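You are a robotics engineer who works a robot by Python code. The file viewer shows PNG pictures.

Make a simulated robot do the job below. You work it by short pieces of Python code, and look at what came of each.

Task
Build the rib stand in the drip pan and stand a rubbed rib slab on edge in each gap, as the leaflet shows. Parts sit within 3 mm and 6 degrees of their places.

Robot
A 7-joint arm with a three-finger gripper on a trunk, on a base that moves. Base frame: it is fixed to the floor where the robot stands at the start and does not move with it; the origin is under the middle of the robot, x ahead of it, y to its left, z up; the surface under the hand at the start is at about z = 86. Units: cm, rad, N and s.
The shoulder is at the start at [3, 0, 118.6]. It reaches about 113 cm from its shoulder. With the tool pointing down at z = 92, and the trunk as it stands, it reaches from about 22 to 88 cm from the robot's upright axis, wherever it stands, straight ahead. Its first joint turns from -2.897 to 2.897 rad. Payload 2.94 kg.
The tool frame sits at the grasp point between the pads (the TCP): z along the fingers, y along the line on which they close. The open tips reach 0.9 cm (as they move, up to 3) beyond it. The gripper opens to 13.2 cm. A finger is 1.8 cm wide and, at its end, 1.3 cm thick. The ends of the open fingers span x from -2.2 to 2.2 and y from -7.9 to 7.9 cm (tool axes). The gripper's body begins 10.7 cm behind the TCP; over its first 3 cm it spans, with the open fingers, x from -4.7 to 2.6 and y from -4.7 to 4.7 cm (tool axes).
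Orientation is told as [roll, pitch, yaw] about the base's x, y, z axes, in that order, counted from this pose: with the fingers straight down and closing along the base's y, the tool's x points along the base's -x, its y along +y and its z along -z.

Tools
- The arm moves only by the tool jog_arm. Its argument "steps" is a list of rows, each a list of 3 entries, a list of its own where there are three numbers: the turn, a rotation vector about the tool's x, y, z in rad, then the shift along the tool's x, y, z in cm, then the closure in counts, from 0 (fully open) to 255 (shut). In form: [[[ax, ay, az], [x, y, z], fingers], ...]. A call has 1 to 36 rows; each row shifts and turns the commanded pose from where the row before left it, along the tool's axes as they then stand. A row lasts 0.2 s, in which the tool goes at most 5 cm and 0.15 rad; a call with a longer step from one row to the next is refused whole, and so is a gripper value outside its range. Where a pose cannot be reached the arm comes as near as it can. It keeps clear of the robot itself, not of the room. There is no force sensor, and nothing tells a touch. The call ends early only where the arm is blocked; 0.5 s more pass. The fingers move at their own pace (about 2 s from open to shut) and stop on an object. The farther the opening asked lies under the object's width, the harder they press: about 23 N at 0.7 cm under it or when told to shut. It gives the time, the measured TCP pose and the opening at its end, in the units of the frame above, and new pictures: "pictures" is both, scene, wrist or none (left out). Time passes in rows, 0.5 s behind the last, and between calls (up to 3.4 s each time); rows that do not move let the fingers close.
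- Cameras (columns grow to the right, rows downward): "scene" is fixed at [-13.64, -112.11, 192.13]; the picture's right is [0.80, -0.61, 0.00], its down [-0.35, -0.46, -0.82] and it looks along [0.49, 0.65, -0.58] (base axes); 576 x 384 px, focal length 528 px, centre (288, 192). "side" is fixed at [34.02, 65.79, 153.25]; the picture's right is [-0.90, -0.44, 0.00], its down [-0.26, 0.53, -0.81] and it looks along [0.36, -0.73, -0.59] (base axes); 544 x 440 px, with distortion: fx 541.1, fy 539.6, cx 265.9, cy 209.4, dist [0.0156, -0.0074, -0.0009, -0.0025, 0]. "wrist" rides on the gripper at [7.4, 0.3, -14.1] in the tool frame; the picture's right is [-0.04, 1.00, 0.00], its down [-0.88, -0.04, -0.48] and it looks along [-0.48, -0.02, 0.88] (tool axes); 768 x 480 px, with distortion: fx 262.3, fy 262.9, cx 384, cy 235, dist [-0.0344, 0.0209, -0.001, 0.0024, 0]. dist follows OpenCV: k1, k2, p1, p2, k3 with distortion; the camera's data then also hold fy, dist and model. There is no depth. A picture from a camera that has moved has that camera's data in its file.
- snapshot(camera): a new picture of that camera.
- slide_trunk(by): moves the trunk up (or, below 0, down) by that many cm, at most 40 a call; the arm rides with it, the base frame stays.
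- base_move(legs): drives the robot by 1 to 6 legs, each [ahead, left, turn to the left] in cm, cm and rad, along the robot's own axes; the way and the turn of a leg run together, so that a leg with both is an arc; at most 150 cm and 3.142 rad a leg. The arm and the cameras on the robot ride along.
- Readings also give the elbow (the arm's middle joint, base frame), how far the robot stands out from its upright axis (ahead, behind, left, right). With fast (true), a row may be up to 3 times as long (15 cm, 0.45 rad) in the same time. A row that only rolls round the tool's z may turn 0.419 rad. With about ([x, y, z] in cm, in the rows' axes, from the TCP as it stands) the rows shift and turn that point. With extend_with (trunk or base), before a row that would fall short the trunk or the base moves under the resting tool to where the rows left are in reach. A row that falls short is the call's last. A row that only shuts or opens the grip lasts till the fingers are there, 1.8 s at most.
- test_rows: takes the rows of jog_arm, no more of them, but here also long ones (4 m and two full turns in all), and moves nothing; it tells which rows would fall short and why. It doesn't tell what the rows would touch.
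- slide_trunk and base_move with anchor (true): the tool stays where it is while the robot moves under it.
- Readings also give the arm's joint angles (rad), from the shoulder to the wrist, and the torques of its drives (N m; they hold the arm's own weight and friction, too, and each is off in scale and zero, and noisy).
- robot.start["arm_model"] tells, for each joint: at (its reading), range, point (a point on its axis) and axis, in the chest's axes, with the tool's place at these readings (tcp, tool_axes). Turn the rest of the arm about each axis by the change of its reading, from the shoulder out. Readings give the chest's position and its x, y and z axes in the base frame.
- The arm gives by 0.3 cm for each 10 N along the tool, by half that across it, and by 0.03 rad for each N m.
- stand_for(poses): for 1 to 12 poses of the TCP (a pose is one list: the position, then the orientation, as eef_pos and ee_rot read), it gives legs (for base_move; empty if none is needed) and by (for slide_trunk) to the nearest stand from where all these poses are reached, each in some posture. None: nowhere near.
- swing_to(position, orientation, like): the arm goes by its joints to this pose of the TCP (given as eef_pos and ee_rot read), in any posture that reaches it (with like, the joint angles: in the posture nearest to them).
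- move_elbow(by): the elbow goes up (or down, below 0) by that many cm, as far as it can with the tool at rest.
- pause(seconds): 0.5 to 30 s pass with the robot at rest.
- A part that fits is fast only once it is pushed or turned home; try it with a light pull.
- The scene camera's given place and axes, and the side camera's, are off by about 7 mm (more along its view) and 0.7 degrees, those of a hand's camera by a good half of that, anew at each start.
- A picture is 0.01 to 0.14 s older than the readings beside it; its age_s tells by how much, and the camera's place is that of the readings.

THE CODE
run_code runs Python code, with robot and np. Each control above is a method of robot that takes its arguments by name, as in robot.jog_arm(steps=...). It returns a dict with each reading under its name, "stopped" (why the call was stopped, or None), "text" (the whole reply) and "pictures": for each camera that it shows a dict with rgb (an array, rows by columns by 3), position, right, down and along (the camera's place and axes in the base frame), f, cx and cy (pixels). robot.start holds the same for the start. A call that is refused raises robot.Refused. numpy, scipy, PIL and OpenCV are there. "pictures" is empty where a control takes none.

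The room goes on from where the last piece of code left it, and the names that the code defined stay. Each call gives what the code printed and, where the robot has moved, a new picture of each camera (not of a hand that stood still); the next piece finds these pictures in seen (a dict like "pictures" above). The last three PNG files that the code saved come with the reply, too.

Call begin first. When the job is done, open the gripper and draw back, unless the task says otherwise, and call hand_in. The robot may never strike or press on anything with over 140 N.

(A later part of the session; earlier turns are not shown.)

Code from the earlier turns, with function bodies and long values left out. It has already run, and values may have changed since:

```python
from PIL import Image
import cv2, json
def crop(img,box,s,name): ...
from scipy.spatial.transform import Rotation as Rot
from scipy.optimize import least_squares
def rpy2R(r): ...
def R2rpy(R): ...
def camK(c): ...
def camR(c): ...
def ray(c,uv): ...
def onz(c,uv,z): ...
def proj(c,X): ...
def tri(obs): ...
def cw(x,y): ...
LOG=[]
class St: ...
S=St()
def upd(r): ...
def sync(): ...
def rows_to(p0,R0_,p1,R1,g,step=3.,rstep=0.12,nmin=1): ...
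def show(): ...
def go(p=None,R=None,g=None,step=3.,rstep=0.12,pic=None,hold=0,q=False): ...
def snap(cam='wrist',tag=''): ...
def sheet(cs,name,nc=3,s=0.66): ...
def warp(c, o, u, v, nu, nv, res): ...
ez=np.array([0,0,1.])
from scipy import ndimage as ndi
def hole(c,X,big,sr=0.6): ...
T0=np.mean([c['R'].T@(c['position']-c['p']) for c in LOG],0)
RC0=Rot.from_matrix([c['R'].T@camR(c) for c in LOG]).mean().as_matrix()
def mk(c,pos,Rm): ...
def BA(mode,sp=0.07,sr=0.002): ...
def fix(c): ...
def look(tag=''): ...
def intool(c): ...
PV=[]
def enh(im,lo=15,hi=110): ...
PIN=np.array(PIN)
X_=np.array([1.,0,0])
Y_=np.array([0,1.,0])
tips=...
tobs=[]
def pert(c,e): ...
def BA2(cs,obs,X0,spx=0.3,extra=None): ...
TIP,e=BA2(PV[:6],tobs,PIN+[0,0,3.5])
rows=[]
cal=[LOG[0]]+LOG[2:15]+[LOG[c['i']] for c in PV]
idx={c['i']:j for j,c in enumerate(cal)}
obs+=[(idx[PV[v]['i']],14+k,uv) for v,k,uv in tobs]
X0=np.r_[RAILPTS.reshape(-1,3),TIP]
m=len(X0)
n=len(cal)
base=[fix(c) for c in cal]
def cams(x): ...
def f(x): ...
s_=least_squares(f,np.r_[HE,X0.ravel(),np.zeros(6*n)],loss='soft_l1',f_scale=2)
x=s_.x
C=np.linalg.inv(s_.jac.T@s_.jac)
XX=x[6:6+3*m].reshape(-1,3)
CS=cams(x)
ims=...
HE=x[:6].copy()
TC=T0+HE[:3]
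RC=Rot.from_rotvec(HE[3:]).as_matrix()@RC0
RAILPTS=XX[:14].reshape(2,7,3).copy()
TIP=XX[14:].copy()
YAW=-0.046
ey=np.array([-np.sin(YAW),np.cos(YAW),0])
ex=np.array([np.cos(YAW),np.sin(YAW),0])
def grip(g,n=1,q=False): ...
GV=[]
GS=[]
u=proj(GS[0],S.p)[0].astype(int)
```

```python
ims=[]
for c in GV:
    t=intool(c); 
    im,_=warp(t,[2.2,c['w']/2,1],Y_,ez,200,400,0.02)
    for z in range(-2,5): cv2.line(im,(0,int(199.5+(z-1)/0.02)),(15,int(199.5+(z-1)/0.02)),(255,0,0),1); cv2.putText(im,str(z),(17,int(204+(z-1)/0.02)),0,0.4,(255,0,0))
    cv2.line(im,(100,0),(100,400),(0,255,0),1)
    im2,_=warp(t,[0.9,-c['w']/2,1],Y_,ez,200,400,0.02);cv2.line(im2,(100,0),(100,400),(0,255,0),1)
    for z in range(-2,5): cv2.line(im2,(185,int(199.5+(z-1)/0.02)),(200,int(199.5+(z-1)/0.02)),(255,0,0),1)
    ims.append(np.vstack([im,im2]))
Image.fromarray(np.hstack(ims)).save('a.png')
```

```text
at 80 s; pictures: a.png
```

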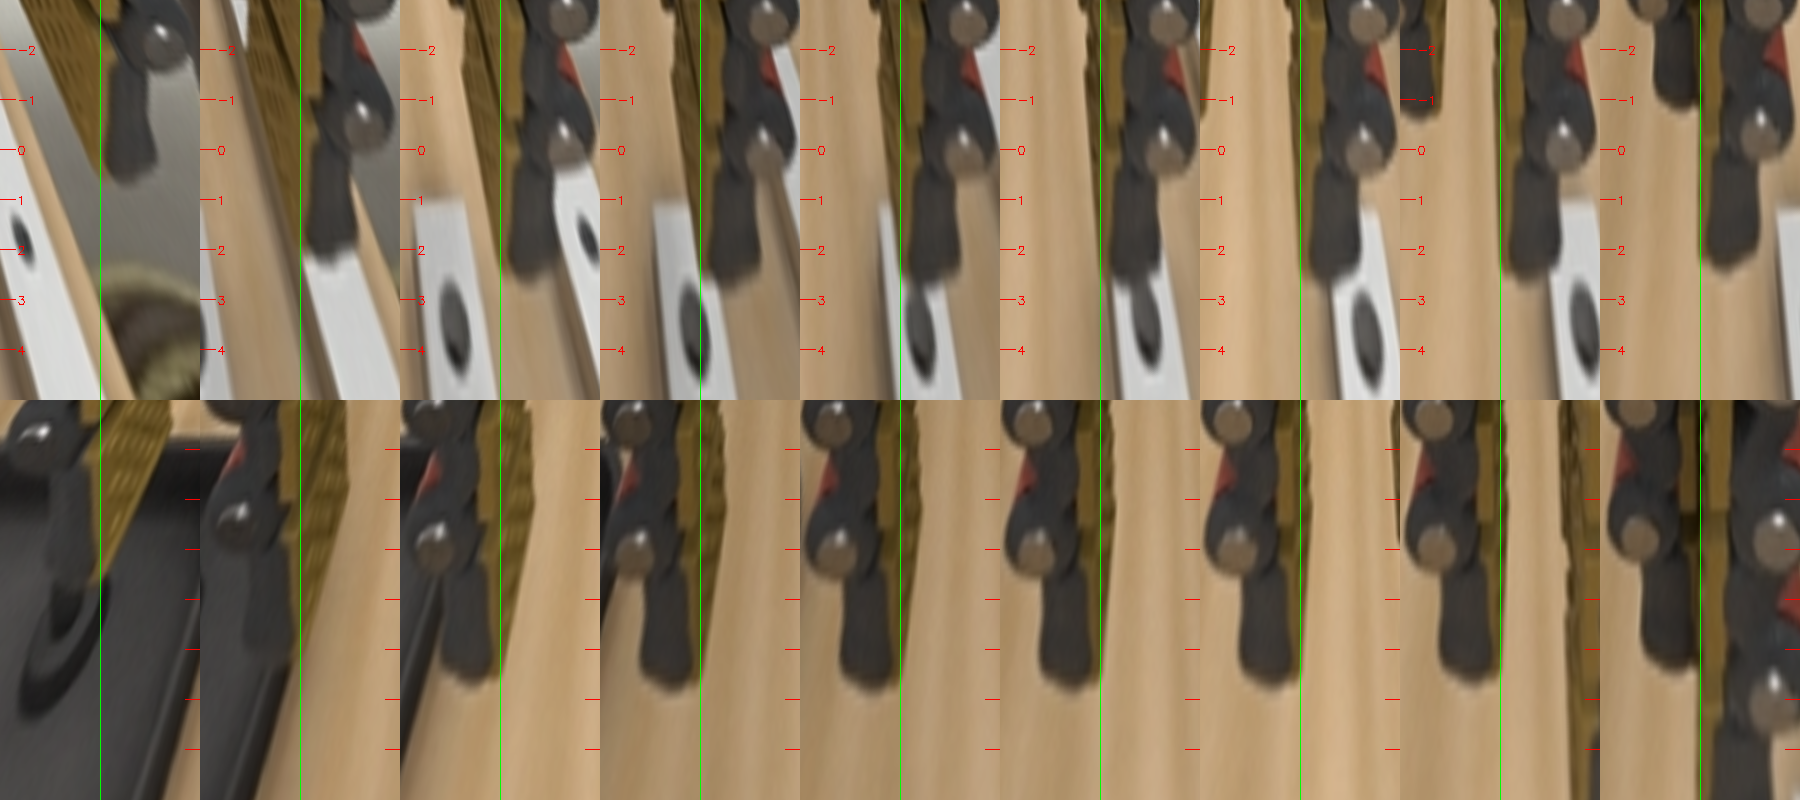

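```python
def G(w): return int(round(255*(1-w/13.2)))
S.bp=np.zeros(3);S.br=np.zeros(3)
def meas(n=1):
    cs=[look('m')]
    for i in range(n-1):
        grip(S.g,1,q=True); cs.append(look('m'))
    tp=np.mean([c['tp'] for c in cs],0);tR=Rot.from_matrix([c['tR'] for c in cs]).mean().as_matrix()
    d=mk(cs[-1],tp+tR@TC,tR@RC);d['tp']=tp;d['tR']=tR
    if n>1: d['rgb']=np.mean([c['rgb'] for c in cs],0).round().astype(np.uint8)
    return d
def gob(p,R,**k):
    R=rpy2R(R) if np.size(R)==3 else R
    return go(np.array(p,float)-S.bp,Rot.from_rotvec(-S.br).as_matrix()@R,q=True,**k)
def servo(p,R,tol=0.05,rtol=0.0025,it=4,n=2,**k):
    R=rpy2R(R) if np.size(R)==3 else R; p=np.array(p,float)
    for i in range(it):
        gob(p,R,hold=1,**k); c=meas(n)
        e=c['tp']-p; er=Rot.from_matrix(c['tR']@R.T).as_rotvec()
        ok=np.abs(e).max()<tol and np.abs(er).max()<rtol
        if ok or i==it-1: break
        S.bp=S.bp+e;S.br=S.br+er
    print('servo',i,'at',c['tp'],'err',e,er*1e3,'w',S.r['grip_width'])
    return c
Rr=rpy2R([0,0,YAW+np.pi/2])
rc=RAILPTS[1].mean(0)
gp=rc-1.5*ey; gp[2]=89.35
grip(G(3.6))
c=servo(gp+[0,0,3],Rr)
for k in range(7):
    h=hole(c,RAILPTS[1,k],k in(0,6),0.3)
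    if h: print(k,h[2]-RAILPTS[1,k],c['tR'].T@(h[2]-c['tp']))
```

```text
t 81.3 pos [56.04 -9.91 99.94] rpy [0.003, 0.0, 1.531] w 3.61 | err [ 0.04  0.09 -0.06] [0.    0.003 0.006]
servo 3 at [ 51.779 -23.418  92.304] err [-0.113 -0.191 -0.046] [-0.653  2.133  1.328] w 3.61
0 [-0.085 -0.057 -0.   ] [10.547 -0.017  4.37 ]
1 [-0.082 -0.073 -0.   ] [ 8.164 -0.026  4.362]
2 [-0.076 -0.071  0.   ] [ 3.272 -0.038  4.363]
3 [-0.091 -0.104 -0.   ] [-1.592 -0.03   4.358]
4 [-0.087 -0.124  0.   ] [-6.465 -0.04   4.358]
5 [-0.085 -0.152  0.   ] [-11.334  -0.05    4.355]
6 [-0.089 -0.151  0.   ] [-13.728  -0.047   4.364]
at 87 s; pictures: scene, wrist, side
```

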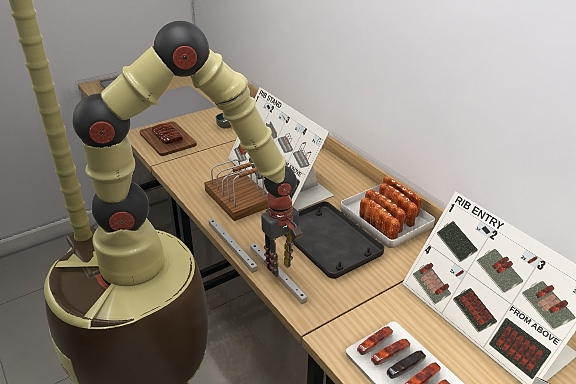

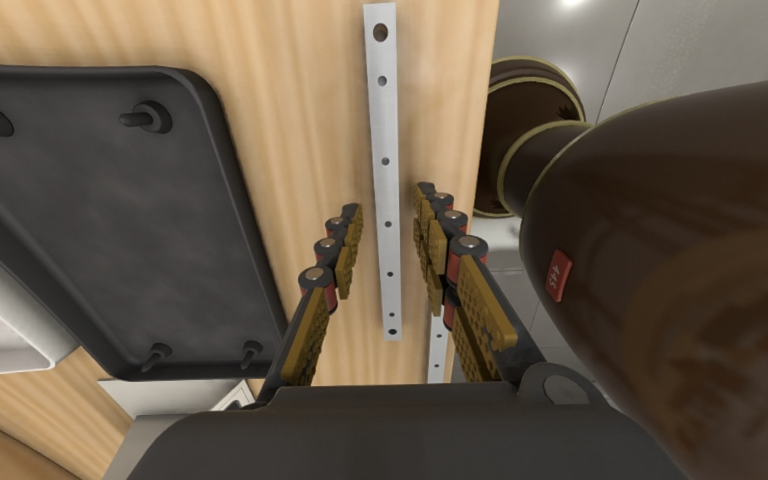

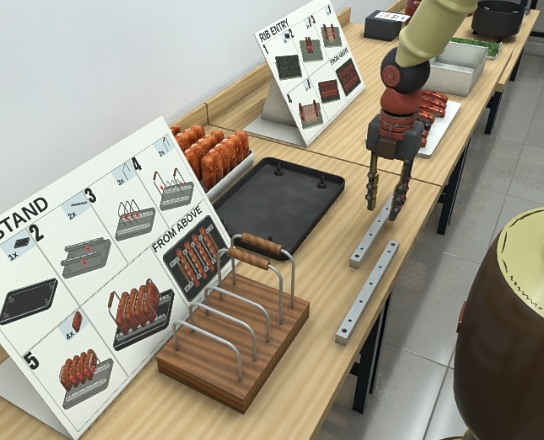

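```python
def loc(c,Xs,uvs,spx=0.08,sp=0.08,sr=0.0015):
    def f(e): return np.r_[((proj(pert(c,e),Xs)-uvs)/spx).ravel(),e[:3]/sp,e[3:]/sr]
    s=least_squares(f,np.zeros(6),loss='soft_l1',f_scale=2); d=pert(c,s.x); d['e']=s.x; d['rms']=np.std(s.fun[:-6])*spx; return d
def locrail(c,RP):
    Xs=[];uv=[]
    for k,X in enumerate(RP):
        h=hole(c,X,k%7 in(0,6),0.35)
        if h: Xs.append(X);uv.append(h[0])
    d=loc(c,np.array(Xs),np.array(uv));d['n']=len(Xs);return d
p0=S.cp.copy()
for d in [(0,0,0),(0,0,0),(.1,0,0),(.2,0,0),(.1,0,0),(0,0,0),(0,.1,0),(0,.2,0),(0,.1,0),(0,0,0),(0,0,.2),(0,0,0),(0,0,2),(0,0,0)]:
    r=go(p0+d,q=True,hold=1);c=look();v=locrail(c,RAILPTS.reshape(-1,3))
    print(d,'read',S.p-p0,'camread',LOG[-1]['position']-c['tR']@T0-p0,'vis',v['tp']-p0,v['n'],round(v['rms'],2),r['joint angles'][:3],r['chest position'],r['robot x, y, heading'])
```

```text
(0, 0, 0) read [-0.048 -0.051  0.111] camread [ 0.121 -0.188 -0.015] vis [ 0.119 -0.058  0.113] 9 0.07 [0.36, -0.012, 0.742] [12.64, -9.62, 118.77] [12.06, -9.53, 0.001]
(0, 0, 0) read [-0.048 -0.051  0.111] camread [ 0.121 -0.188 -0.015] vis [ 0.119 -0.058  0.113] 9 0.07 [0.36, -0.012, 0.742] [12.64, -9.62, 118.77] [12.06, -9.53, 0.001]
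(0.1, 0, 0) read [0.232 0.039 0.181] camread [ 0.151 -0.235  0.167] vis [ 0.234 -0.019  0.118] 9 0.06 [0.358, -0.01, 0.742] [12.65, -9.62, 118.77] [12.06, -9.53, 0.001]
(0.2, 0, 0) read [0.232 0.049 0.171] camread [ 0.148 -0.234  0.157] vis [ 0.228 -0.009  0.122] 9 0.07 [0.358, -0.01, 0.742] [12.65, -9.62, 118.77] [12.06, -9.53, 0.001]
(0.1, 0, 0) read [0.212 0.039 0.161] camread [ 0.139 -0.245  0.147] vis [ 0.224 -0.014  0.114] 9 0.06 [0.358, -0.01, 0.742] [12.65, -9.62, 118.77] [12.06, -9.53, 0.001]
(0, 0, 0) read [ 0.002 -0.061  0.151] camread [ 0.074 -0.151  0.124] vis [ 0.103 -0.092  0.205] 9 0.08 [0.361, -0.014, 0.74] [12.65, -9.62, 118.77] [12.06, -9.53, 0.001]
(0, 0.1, 0) read [-0.058  0.089  0.251] camread [ 0.109 -0.126  0.196] vis [0.023 0.016 0.165] 9 0.06 [0.358, -0.014, 0.742] [12.65, -9.62, 118.77] [12.06, -9.53, 0.001]
(0, 0.2, 0) read [0.002 0.159 0.301] camread [-0.007 -0.051  0.239] vis [0.042 0.083 0.237] 9 0.05 [0.358, -0.016, 0.74] [12.64, -9.61, 118.77] [12.06, -9.53, 0.001]
(0, 0.1, 0) read [0.002 0.159 0.291] camread [ 0.001 -0.059  0.23 ] vis [0.041 0.082 0.231] 9 0.06 [0.358, -0.016, 0.74] [12.64, -9.62, 118.77] [12.06, -9.53, 0.001]
(0, 0, 0) read [0.052 0.049 0.221] camread [0.074 0.065 0.121] vis [ 0.096 -0.018  0.176] 9 0.05 [0.36, -0.014, 0.742] [12.65, -9.62, 118.77] [12.06, -9.53, 0.001]
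(0, 0, 0.2) read [ 0.032 -0.051  0.431] camread [ 0.097 -0.163  0.524] vis [ 0.065 -0.075  0.345] 9 0.06 [0.361, -0.017, 0.738] [12.64, -9.62, 118.77] [12.06, -9.53, 0.001]
(0, 0, 0) read [-0.158  0.079  0.081] camread [ 0.024 -0.029  0.009] vis [ 0.065 -0.01   0.058] 9 0.05 [0.36, -0.012, 0.742] [12.65, -9.62, 118.77] [12.06, -9.53, 0.001]
(0, 0, 2) read [0.042 0.119 1.991] camread [ 0.025 -0.101  2.049] vis [-0.019 -0.031  2.055] 10 0.06 [0.36, -0.045, 0.717] [12.61, -9.61, 118.77] [12.05, -9.53, 0.001]
(0, 0, 0) read [-0.008 -0.061  0.101] camread [ 0.025 -0.165  0.186] vis [ 0.022 -0.108  0.083] 9 0.07 [0.361, -0.014, 0.742] [12.67, -9.63, 118.77] [12.06, -9.53, 0.001]
at 95 s; pictures: scene, wrist, side
```

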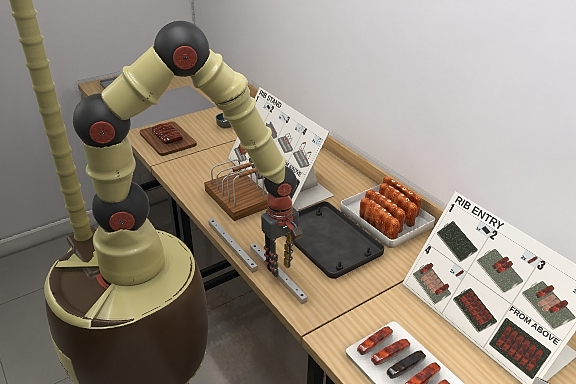

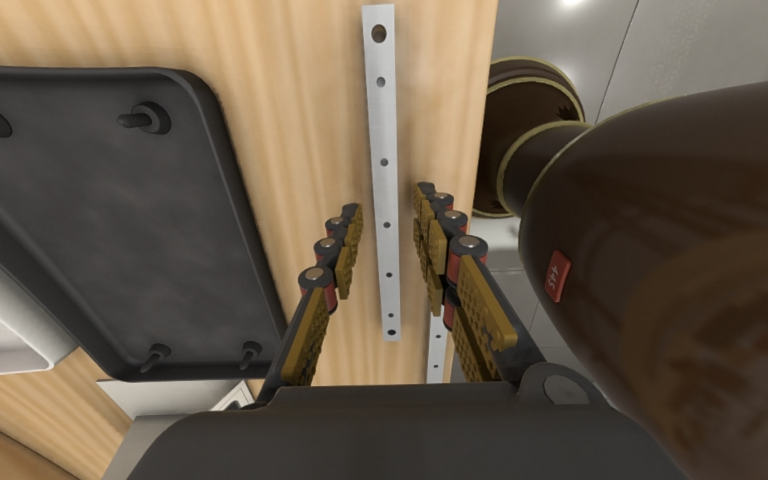

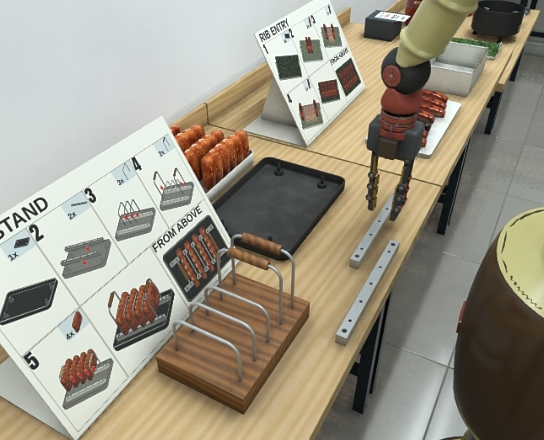

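```python
go(S.cp+[0.04,0.1,-2.0],step=1,q=True)
c=locrail(look(),RAILPTS.reshape(-1,3));print(c['tp'],gp)
go(S.cp+gp-c['tp'],step=0.5,hold=1)
c=locrail(look(),RAILPTS.reshape(-1,3));print(c['tp'],Rot.from_matrix(c['tR']@Rr.T).as_rotvec())
grip(255,3)
c1=look()
go(S.cp+[0,0,2],step=0.5,hold=1)
c2=look()
```

```text
[ 51.862 -23.149  90.407] [ 51.893 -23.227  89.35 ]
t 97.3 pos [ 51.9  -23.18  89.43] rpy [0.002, 0.0, 1.526] w 3.61 | err [0.08  0.097 0.228] [0.002 0.008 0.009]
[ 51.928 -23.224  89.297] [0.001 0.002 0.001]
t 98.6 pos [ 51.91 -23.25  89.28] rpy [-0.003, 0.008, 1.526] w 1.8 | err [0.09  0.027 0.078] [-0.006  0.003  0.009]
t 99.8 pos [ 51.88 -23.42  91.48] rpy [-0.005, 0.008, 1.526] w 1.8 | err [ 0.06  -0.143  0.278] [-0.006  0.001  0.009]
at 100 s; pictures: scene, wrist, side
```

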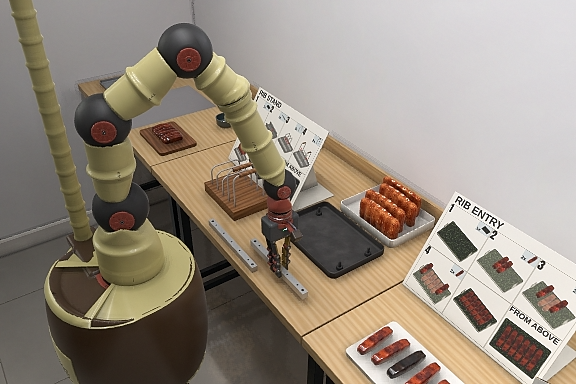

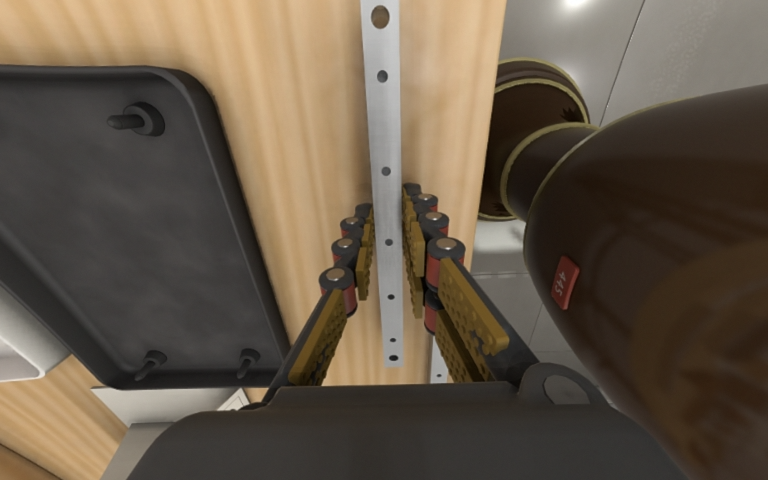

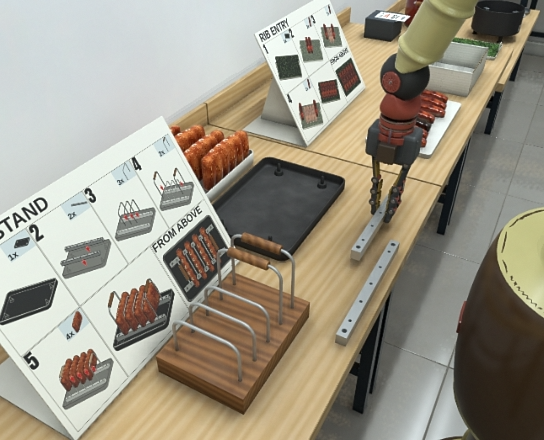

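```python
HO=np.array([-12.19,-9.78,-4.89,0,4.89,9.78,12.19])
def rail_inhand(c,ct0,d0=np.array([-1.,0,0])):
    ct=np.array(ct0,float);d=d0
    for rep in range(2):
        ks=[];uv=[]
        for k in range(7):
            h=hole(c,c['tp']+c['tR']@(ct+HO[k]*d),k in(0,6),0.4)
            if h: ks.append(k);uv.append(h[0])
        t=intool(c)
        def mod(x): 
            dd=np.array([-1,x[3],x[4]]);dd/=np.linalg.norm(dd);return x[:3],dd
        def f(x): 
            a,dd=mod(x);return (proj(t,a+HO[ks][:,None]*dd)-uv).ravel()
        s=least_squares(f,np.r_[ct,0,0],loss='soft_l1',f_scale=0.15);ct,d=mod(s.x)
    print('inhand',ct,d*1e3,ks,'rms',np.std(s.fun).round(3));return ct,d
rail_inhand(c1,[-1.5,0,1.4]);ct,dt=rail_inhand(c2,[-1.5,0,1.4])
def rail_pose(a,b,ct,dt,ztop):
    u=(b-a)*[1,1,0];u/=np.linalg.norm(u)
    R=Rot.align_vectors([u,-ez],[dt,ez],weights=[1e3,1])[0].as_matrix()
    m=(a+b)/2;m[2]=ztop
    return m-R@ct,R
go(S.cp+[0,0,4.5],step=2,q=True)
p,R=rail_pose(TIP[2],TIP[3],ct,dt,89+1.9+3);print(p,R2rpy(R))
gob(p+[-2.5,0,0],R,step=2.5,hold=1);show()
c=look();ct,dt=rail_inhand(c,ct,dt)
def tipdet(c,X,sr=0.35):
    im,Gd=warp(c,X,Y_,X_,101,101,0.02);g=ndi.gaussian_filter(im.astype(float).mean(2),3.5)-ndi.gaussian_filter(im.astype(float).mean(2),9)
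    yy,xx=np.mgrid[:101,:101];g[np.hypot(xx-50,yy-50)*0.02>sr]=-1e9
    j,i=np.unravel_index(g.argmax(),g.shape);im=enh(im);cv2.circle(im,(int(i),int(j)),2,(255,0,0),-1);cv2.circle(im,(50,50),2,(0,255,0),-1)
    return proj(c,Gd[j,i])[0],Gd[j,i]-X,g[j,i],cv2.resize(im,None,fx=3,fy=3)
def tipshow(c,name='a.png'):
    D=[tipdet(c,X) for X in TIP];Image.fromarray(np.hstack([d[3] for d in D])).save(name)
    for d in D: print(d[1],round(d[2],1))
    return D
D=tipshow(c)
```

```text
inhand [-1.515 -0.007  1.397] [-999.987   -1.907   -4.812] [1, 2, 3, 4, 5, 6] rms 0.03
inhand [-1.515 -0.008  1.398] [-999.986   -2.258   -4.684] [1, 2, 3, 4, 5, 6] rms 0.033
[ 79.292 -20.713  95.305] [0.    0.005 1.527]
t 103.6 pos [ 76.78 -20.72  95.28] rpy [-0.003, 0.003, 1.524] w 1.8 | err [0.133 0.064 0.066] [0.004 0.003 0.005]
inhand [-1.517 -0.002  1.403] [-999.981   -2.825   -5.435] [1, 2, 4, 5, 6] rms 0.047
[0.06 0.12 0.  ] 18.3
[-0.3   0.18  0.  ] 7.3
[0.02 0.12 0.  ] 17.3
[0.08 0.14 0.  ] 16.0
at 104 s; pictures: scene, wrist, side, a.png
```

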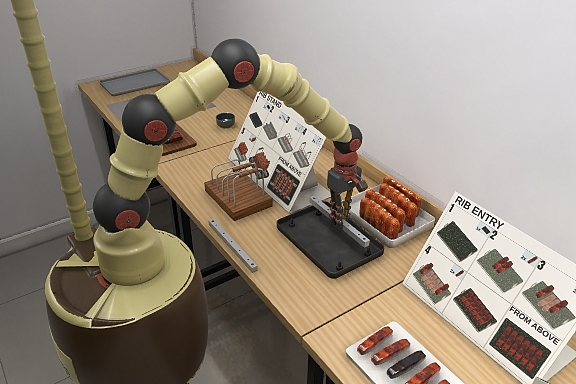

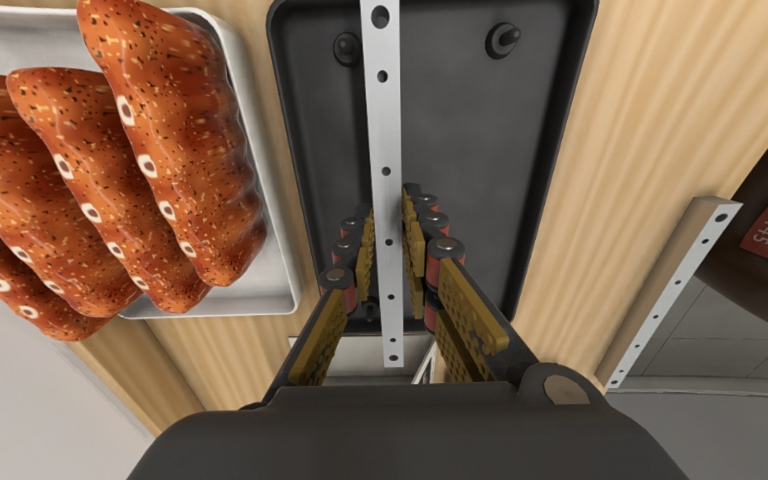

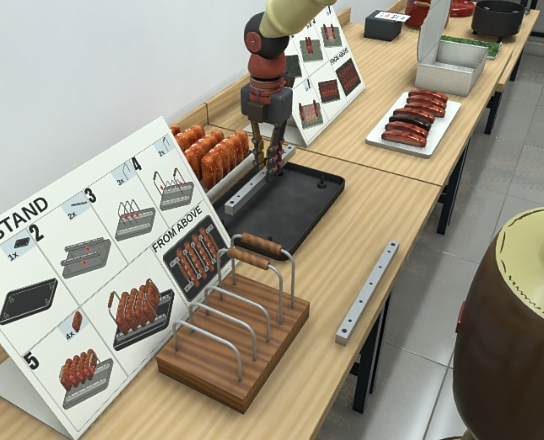

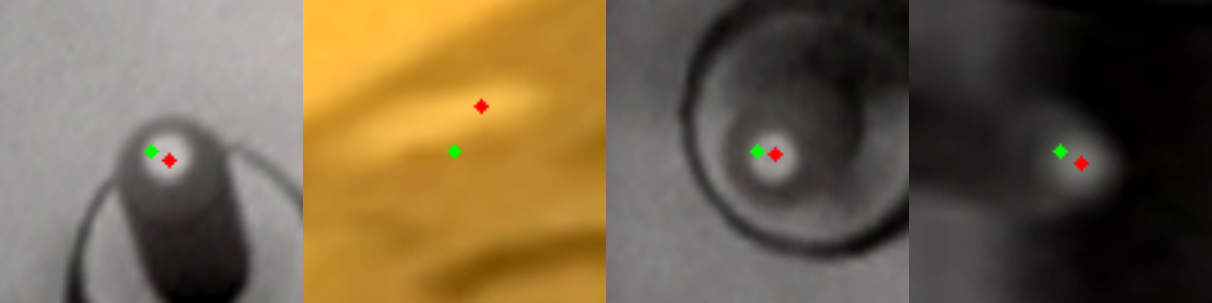

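```python
def locpins(c,ks,**k):
    D=[tipdet(c,TIP[i]) for i in ks]
    return loc(c,TIP[ks],np.array([d[0] for d in D]),spx=0.25,sp=0.07,sr=0.0015)
def setbias(v,gain=1.):
    S.bp=S.bp+gain*(v['tp']-S.cp-S.bp); S.br=S.br+gain*(Rot.from_matrix(v['tR']@S.cR.T).as_rotvec()-S.br)
def railerr(v,a,b):
    e=[v['tp']+v['tR']@(ct+h*dt)-t for h,t in((HO[0],a),(HO[6],b))];print('hole - tip',e[0],e[1]);return e
v=locpins(c,[0,2,3]);print(v['e'],v['rms']);setbias(v)
p,R=rail_pose(TIP[2],TIP[3],ct,dt,89+1.9+0.6)
gob(p+[0,0,1.5],R,step=1.5);gob(p,R,step=0.5,hold=1);show()
c=look();ct,dt=rail_inhand(c,ct,dt);D=tipshow(c);railerr(c,TIP[2],TIP[3])
```

```text
[-0.043 -0.105  0.014 -0.001  0.     0.001] 0.14934694493146541
t 105.7 pos [ 79.19 -20.22  92.97] rpy [-0.003, 0.005, 1.524] w 1.8 | err [0.031 0.401 0.162] [0.002 0.001 0.003]
inhand [-1.518 -0.002  1.405] [-999.98    -2.858   -5.573] [1, 2, 4, 5, 6] rms 0.051
[-0.2  -0.14  0.  ] 17.0
[0.   0.18 0.  ] 4.1
[0.18 0.3  0.  ] -2.0
[0.02 0.34 0.  ] 1.1
hole - tip [-0.094  0.362  2.528] [-0.037  0.346  2.547]
at 106 s; pictures: scene, wrist, side, a.png
```

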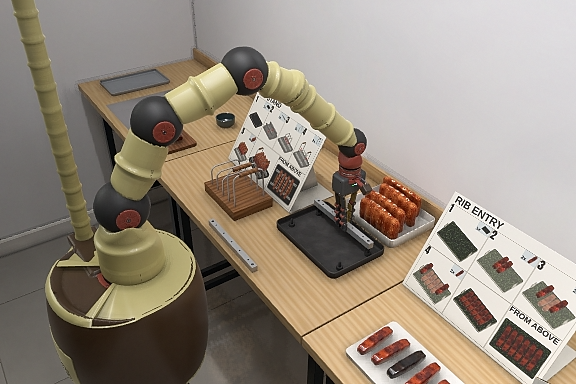

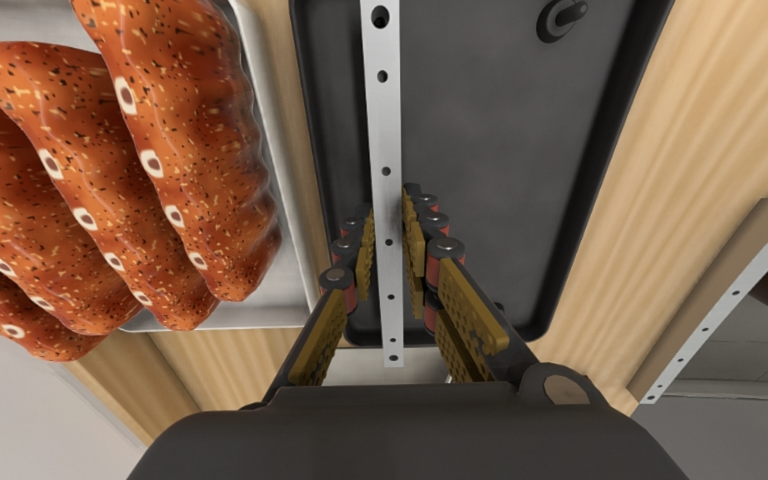

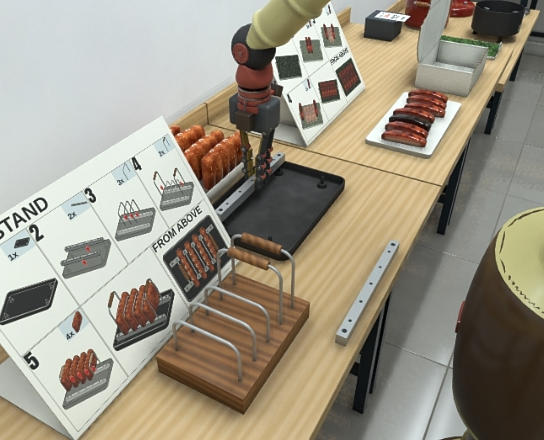

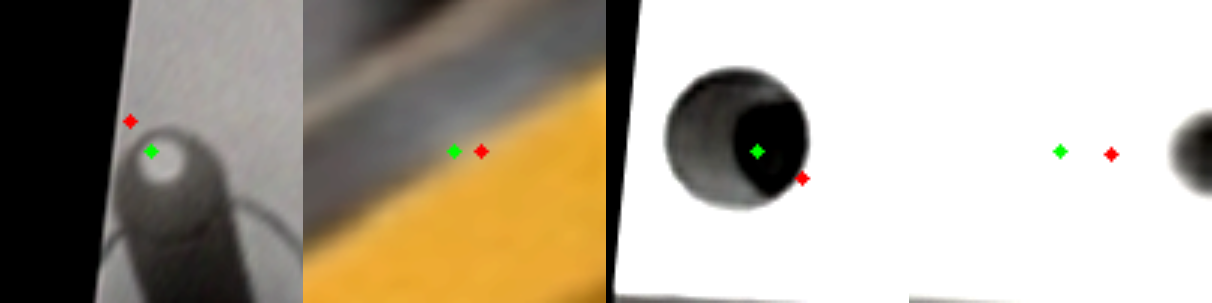

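```python
def tipdet(c,X,sr=0.35):
    im,Gd=warp(c,X,Y_,X_,101,101,0.02);gg=im.astype(float).mean(2)
    uv=proj(c,Gd.reshape(-1,3)).reshape(101,101,2);bad=(uv[...,1]<1)|(uv[...,1]>478)|(uv[...,0]<1)|(uv[...,0]>766)
    if bad.any() and not bad.all(): gg[bad]=np.median(gg[~bad])
    g=ndi.gaussian_filter(gg,3.5)-ndi.gaussian_filter(gg,9)
    yy,xx=np.mgrid[:101,:101];g[np.hypot(xx-50,yy-50)*0.02>sr]=-1e9
    j,i=np.unravel_index(g.argmax(),g.shape);im=enh(im);cv2.circle(im,(int(i),int(j)),2,(255,0,0),-1);cv2.circle(im,(50,50),2,(0,255,0),-1)
    return proj(c,Gd[j,i])[0],Gd[j,i]-X,g[j,i],cv2.resize(im,None,fx=3,fy=3)
for i in range(4):
    v=locpins(c,[0]);e=railerr(v,TIP[2],TIP[3]);em=np.mean(e,0)*[1,1,0]
    if np.abs(em).max()<0.06: break
    go(S.cp-0.8*em,hold=1,q=True);c=look()
D=tipshow(c)
```

```text
hole - tip [-0.159  0.293  2.58 ] [-0.102  0.277  2.59 ]
hole - tip [ 0.058 -0.042  2.484] [ 0.107 -0.057  2.518]
hole - tip [0.029 0.069 2.499] [0.07  0.054 2.512]
hole - tip [0.012 0.054 2.583] [0.047 0.039 2.603]
[-0.06  0.08  0.  ] 15.7
[0.   0.04 0.  ] 4.8
[0.02 0.22 0.  ] 33.0
[0.06 0.34 0.  ] 11.7
at 107 s; pictures: scene, wrist, side, a.png
```

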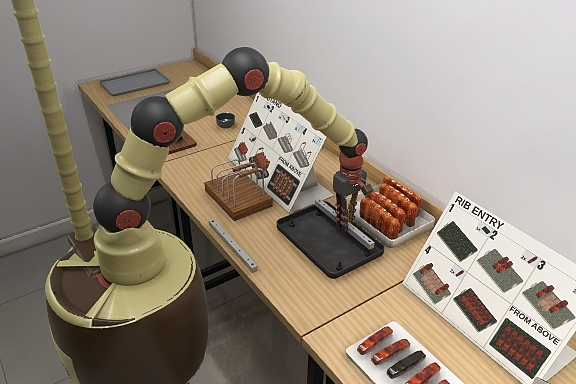

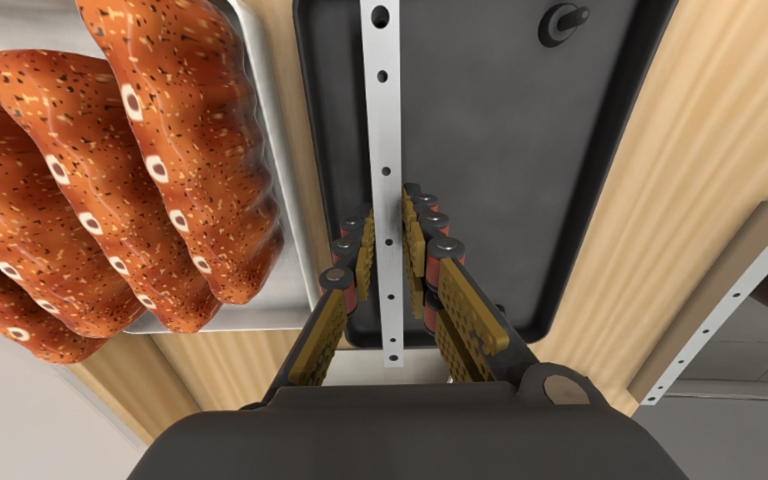

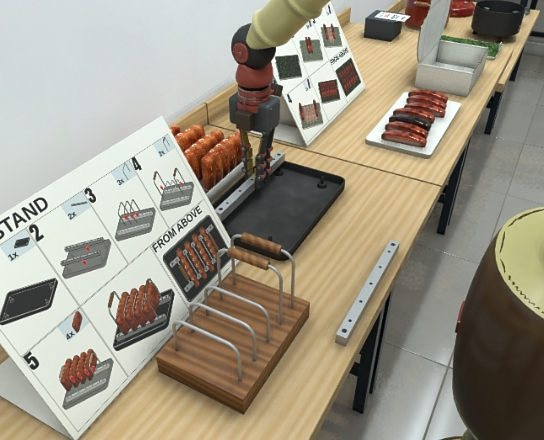

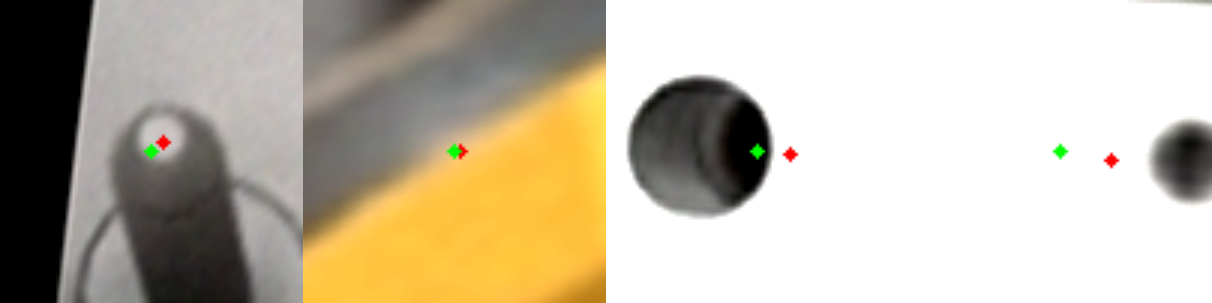

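```python
def down(dz,step=0.25):
    r=go(S.cp-[0,0,dz],step=step,hold=1,q=True);c=look()
    print('z',c['tp'].round(2),'lag',(c['tp']-S.cp).round(2),(Rot.from_matrix(c['tR']@S.cR.T).as_rotvec()*1e3).round(0),'tq',r['joint torques'],'w',r['grip_width'])
    return c
for dz in (0.5,0.4,0.4,0.4):
    c=down(dz);ct,dt=rail_inhand(c,ct,dt);railerr(c,TIP[2],TIP[3])
```

```text
z [ 79.26 -20.66  92.4 ] lag [0.1  0.2  0.09] [4. 2. 4.] tq [0.43, -32.09, -24.35, -10.9, -0.11, -0.06, 0.02] w 1.8
inhand [-1.518 -0.002  1.404] [-999.981   -2.905   -5.489] [1, 2, 4, 5, 6] rms 0.049
hole - tip [-0.065  0.068  1.941] [0.005 0.052 1.989]
z [ 79.19 -20.74  92.03] lag [0.03 0.12 0.12] [ 3. -1.  5.] tq [0.96, -31.14, -23.71, -10.05, -0.1, 0.59, -0.04] w 1.8
inhand [-1.517 -0.002  1.404] [-999.982   -3.022   -5.121] [1, 2, 4, 5, 6] rms 0.048
hole - tip [-0.126 -0.014  1.586] [-0.073 -0.03   1.609]
z [ 79.24 -20.67  91.66] lag [0.08 0.19 0.15] [2. 2. 5.] tq [0.97, -31.9, -24.67, -10.86, 0.03, 0.16, -0.04] w 1.8
inhand [-1.519 -0.001  1.405] [-999.984   -2.605   -4.954] [1, 2, 4, 5, 6] rms 0.051
hole - tip [-0.073  0.057  1.226] [-0.027  0.042  1.212]
z [ 79.21 -20.75  91.3 ] lag [0.05 0.11 0.19] [4. 1. 5.] tq [0.59, -31.92, -24.15, -10.26, -0.01, 0.32, -0.02] w 1.8
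inhand [-1.518 -0.002  1.404] [-999.983   -3.083   -4.968] [1, 2, 4, 5, 6] rms 0.051
hole - tip [-0.109 -0.027  0.852] [-0.056 -0.043  0.872]
at 111 s; pictures: scene, wrist, side
```

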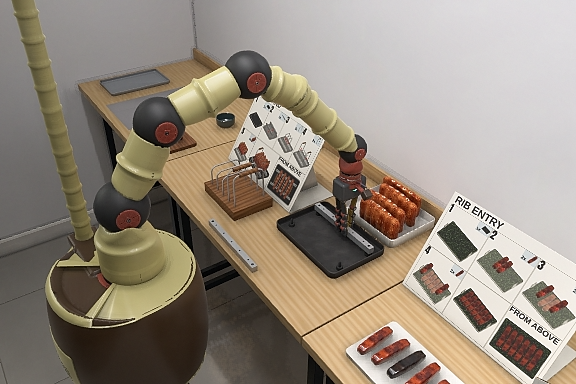

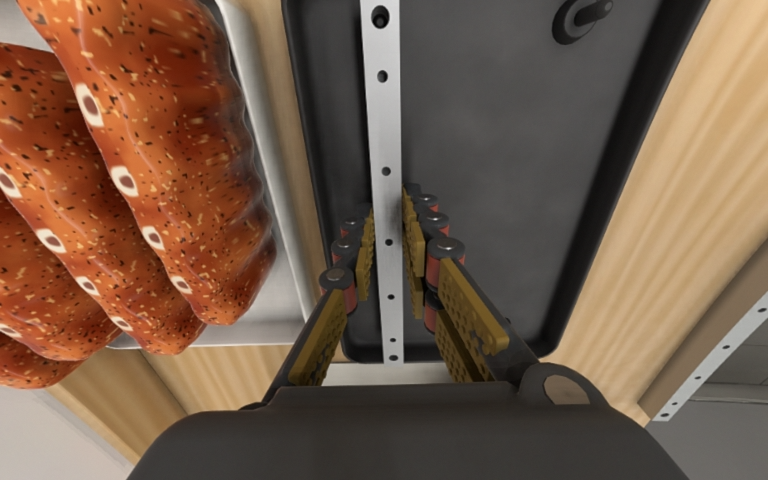

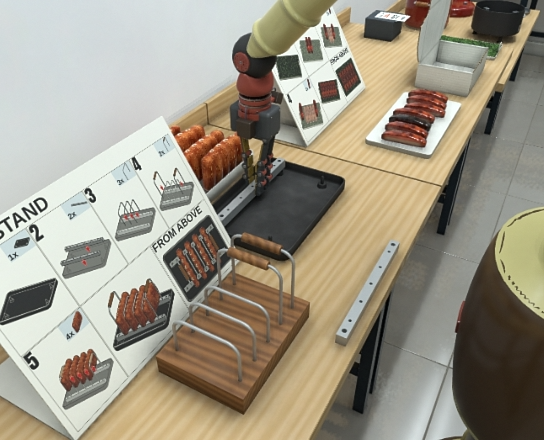

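```python
go(S.cp+[0.04,0,0],q=True)
for dz in (0.35,0.3,0.25,0.2,0.2):
    c=down(dz);ct,dt=rail_inhand(c,ct,dt);railerr(c,TIP[2],TIP[3])
    if c['tp'][2]-S.cp[2]>0.45: break
```

```text
z [ 79.2  -20.65  90.9 ] lag [0.   0.21 0.15] [ 3. -0.  5.] tq [1.06, -30.88, -23.98, -10.31, -0.12, 0.46, -0.05] w 1.8
inhand [-1.519 -0.001  1.406] [-999.984   -2.999   -4.827] [1, 2, 4, 5, 6] rms 0.053
hole - tip [-0.113  0.076  0.469] [-0.07   0.061  0.464]
z [ 79.26 -20.73  90.6 ] lag [0.07 0.12 0.14] [3. 1. 5.] tq [1.12, -30.89, -23.83, -10.08, -0.31, 0.58, 0.05] w 1.8
inhand [-1.519 -0.002  1.405] [-999.984   -3.122   -4.642] [1, 2, 4, 5, 6] rms 0.052
hole - tip [-0.047 -0.01   0.159] [-0.008 -0.025  0.159]
z [ 79.24 -20.77  90.47] lag [0.04 0.09 0.26] [2. 0. 5.] tq [1.16, -28.87, -22.25, -9.44, -0.22, 0.41, 0.02] w 1.8
inhand [-1.521 -0.002  1.403] [-999.99    -3.021   -3.295] [1, 2, 4, 5, 6] rms 0.053
hole - tip [-0.078 -0.045  0.063] [-0.027 -0.061  0.012]
z [ 79.24 -20.77  90.47] lag [0.04 0.08 0.46] [3. 0. 5.] tq [0.76, -26.94, -20.64, -8.94, -0.36, 0.03, 0.25] w 1.8
inhand [-1.521 -0.001  1.404] [-999.99    -2.899   -3.301] [1, 2, 4, 5, 6] rms 0.048
hole - tip [-0.078 -0.049  0.056] [-0.028 -0.064  0.009]
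at 114 s; pictures: scene, wrist, side
```

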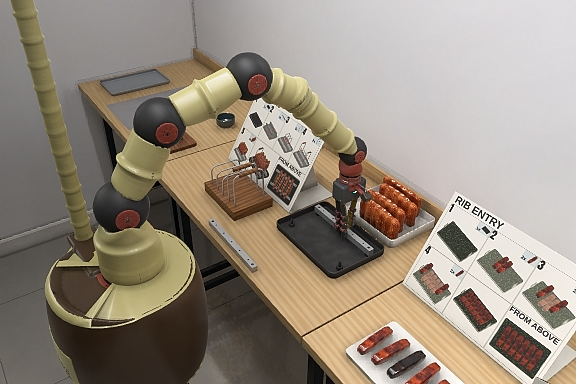

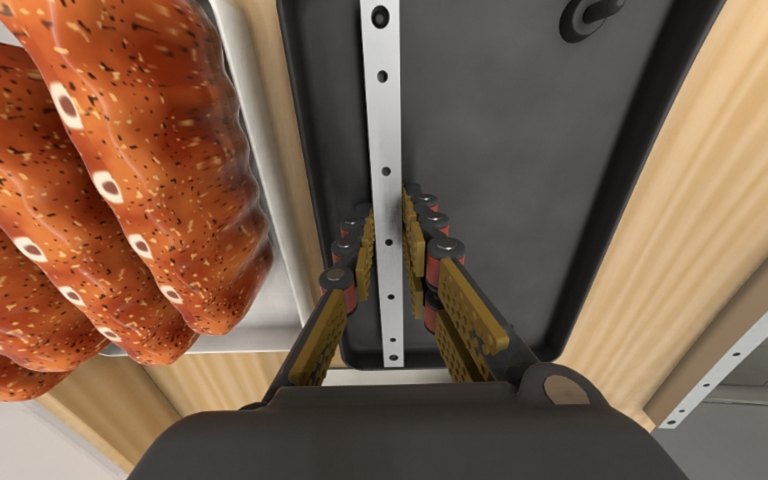

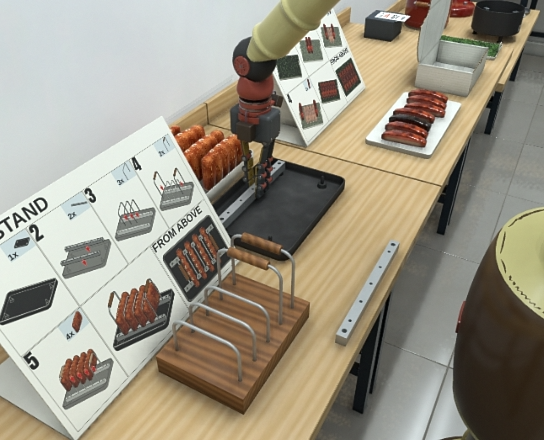

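```python
c=down(0.3);ct,dt=rail_inhand(c,ct,dt);railerr(c,TIP[2],TIP[3])
c=down(-0.55)
grip(G(3.2),2)
go(S.cp+[0,0,2],step=1,q=True);go(S.cp+[0,0,4],step=2,hold=1)
c=look()
u=(TIP[3]-TIP[2]);u/=np.linalg.norm(u)
RF=np.array([(TIP[2]+TIP[3])/2+h*u for h in HO])
for k in range(7):
    h=hole(c,RF[k],k in(0,6),0.3)
    if h: print(k,h[2]-RF[k],h[1])
```

```text
z [ 79.23 -20.78  90.47] lag [0.04 0.08 0.76] [4. 0. 6.] tq [0.69, -22.7, -17.84, -8.3, 0.06, -0.77, -0.18] w 1.8
inhand [-1.524 -0.001  1.404] [-999.993   -3.292   -1.63 ] [1, 2, 4, 5, 6] rms 0.051
hole - tip [-0.074 -0.051  0.058] [-0.042 -0.066  0.013]
z [ 79.24 -20.72  90.45] lag [0.04 0.14 0.2 ] [5. 3. 6.] tq [0.84, -29.66, -22.14, -9.69, -0.04, -0.12, -0.04] w 1.8
t 116.4 pos [ 79.17 -20.69  90.36] rpy [-0.001, 0.003, 1.526] w 3.26 | err [-0.028  0.169  0.102] [0.005 0.003 0.005]
t 118.4 pos [ 79.32 -20.59  96.48] rpy [0.0, 0.004, 1.527] w 3.26 | err [0.122 0.269 0.222] [0.004 0.004 0.006]
0 [-0.023 -0.045 -0.   ] 0.8616827099247287
1 [-0.031 -0.044 -0.   ] 0.5181045881609235
2 [-0.031 -0.014 -0.   ] 0.5285856193941726
3 [-0.033  0.025 -0.   ] 0.5143146079264759
4 [-0.012  0.05   0.   ] 0.5142142852630492
5 [-0.027  0.073  0.   ] 0.50514958585892
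6 [-0.027  0.066 -0.   ] 0.8306298539428254
at 118 s; pictures: scene, wrist, side
```

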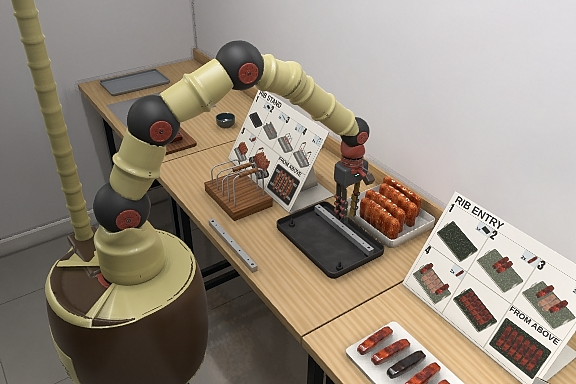

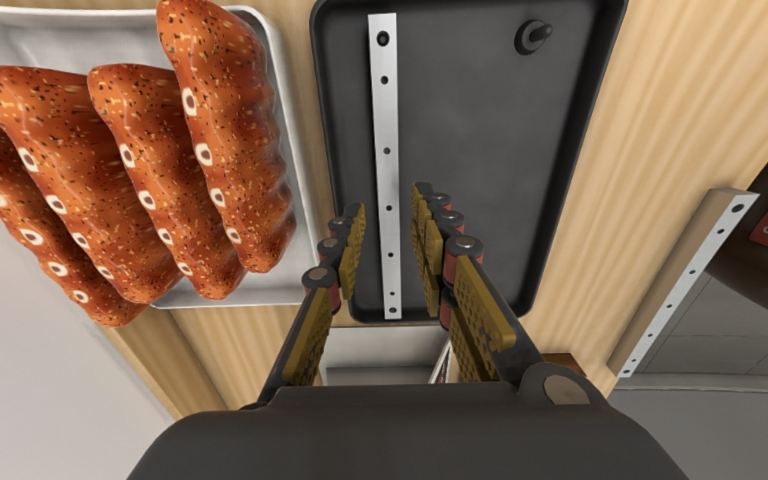

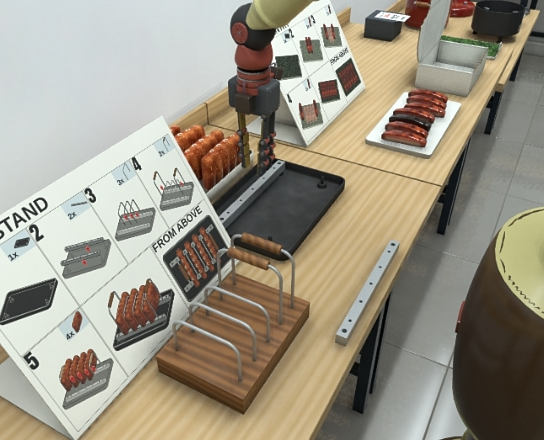

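```python
rc=RAILPTS[0].mean(0);gp=rc-1.5*ey;gp[2]=89.35
S.g=G(3.6)
gob(gp+[0,0,7.5],Rr,step=4);gob(gp+[0,0,2.5],Rr,step=2,hold=1)
c=locrail(look(),RAILPTS[0]);print(c['tp']-gp,c['n'],c['rms']);setbias(c)
gob(gp+[0,0,1],Rr,step=1,hold=1)
c=locrail(look(),RAILPTS[0]);print(c['tp']-gp,c['n'],c['rms']);setbias(c,0.7)
gob(gp,Rr,step=.5,hold=1)
c=locrail(look(),RAILPTS[0]);print(c['tp']-gp,Rot.from_matrix(c['tR']@Rr.T).as_rotvec())
assert np.abs(c['tp']-gp).max()<0.25
grip(255,3)
go(S.cp+[0,0,2],step=0.5,hold=1)
c=look();ct,dt=rail_inhand(c,[-1.5,0,1.4])
```

```text
[-0.087  0.029  2.495] 7 0.05455466071909128
[-0.008 -0.048  1.056] 7 0.08274370380293736
[ 0.039 -0.08   0.035] [ 0.002 -0.003 -0.006]
t 125.9 pos [47.93 -5.06 89.38] rpy [-0.003, 0.0, 1.517] w 1.79 | err [ 0.029 -0.052  0.168] [-0.    -0.001  0.002]
t 127.1 pos [48.09 -5.03 91.27] rpy [-0.001, 0.001, 1.518] w 1.79 | err [ 0.189 -0.022  0.058] [-0.001  0.001  0.003]
inhand [-1.508 -0.005  1.391] [-999.992   -2.475    3.007] [1, 2, 3, 4, 5, 6] rms 0.091
at 127 s; pictures: scene, wrist, side
```

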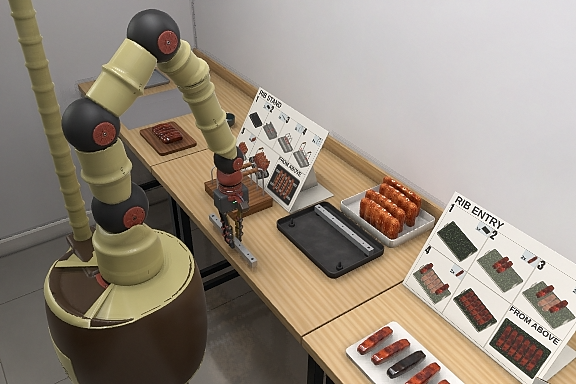

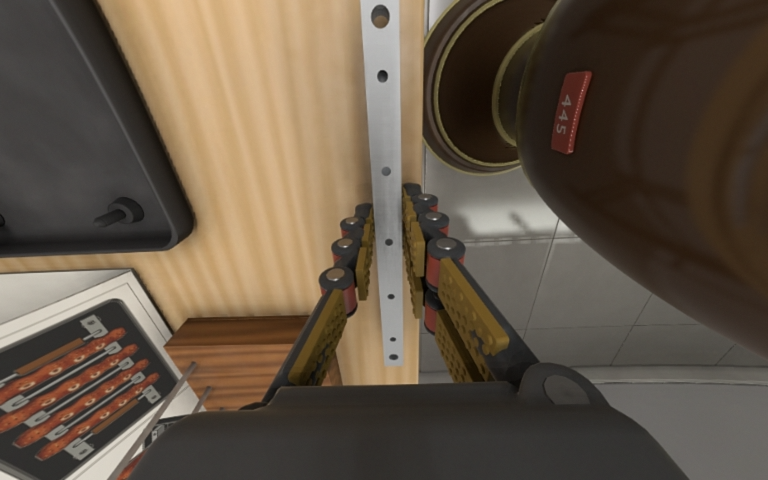

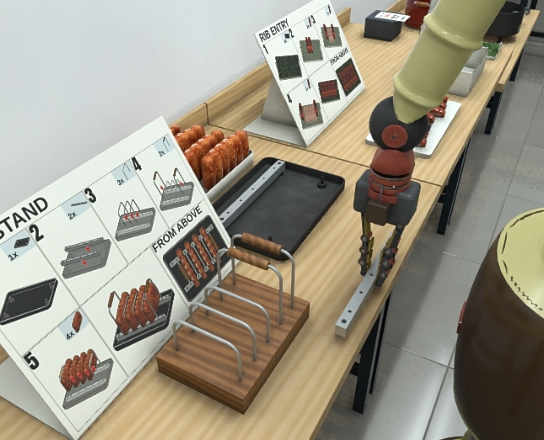

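```python
p,R=rail_pose(TIP[0],TIP[1],ct,dt,89+1.9+3)
go(S.cp+[0,0,4],step=2,q=True);gob([50,p[1],p[2]],R,step=3);gob(p+[2.5,0,-1],R,step=3,hold=1)
c=look();ct,dt=rail_inhand(c,ct,dt);D=tipshow(c)
v=locrail(c,RF);print(v['e'],v['n'],v['rms']);D=tipshow(v,'b.png')
```

```text
inhand [-1.51   0.004  1.402] [-999.994   -3.002    1.712] [1, 2, 4, 5, 6] rms 0.041
[-0.02  0.04  0.  ] 20.1
[-0.04  0.06  0.  ] 12.4
[-0.04  0.    0.  ] 6.7
[-0.24  0.24  0.  ] 4.5
[ 0.063  0.029 -0.108 -0.     0.    -0.001] 6 0.0727346888175162
[0.04 0.08 0.  ] 20.1
[ 0.04 -0.04  0.  ] 12.4
[-0.02  0.04  0.  ] 6.4
[-0.22  0.22  0.  ] 5.4
at 133 s; pictures: scene, wrist, side, a.png, b.png
```

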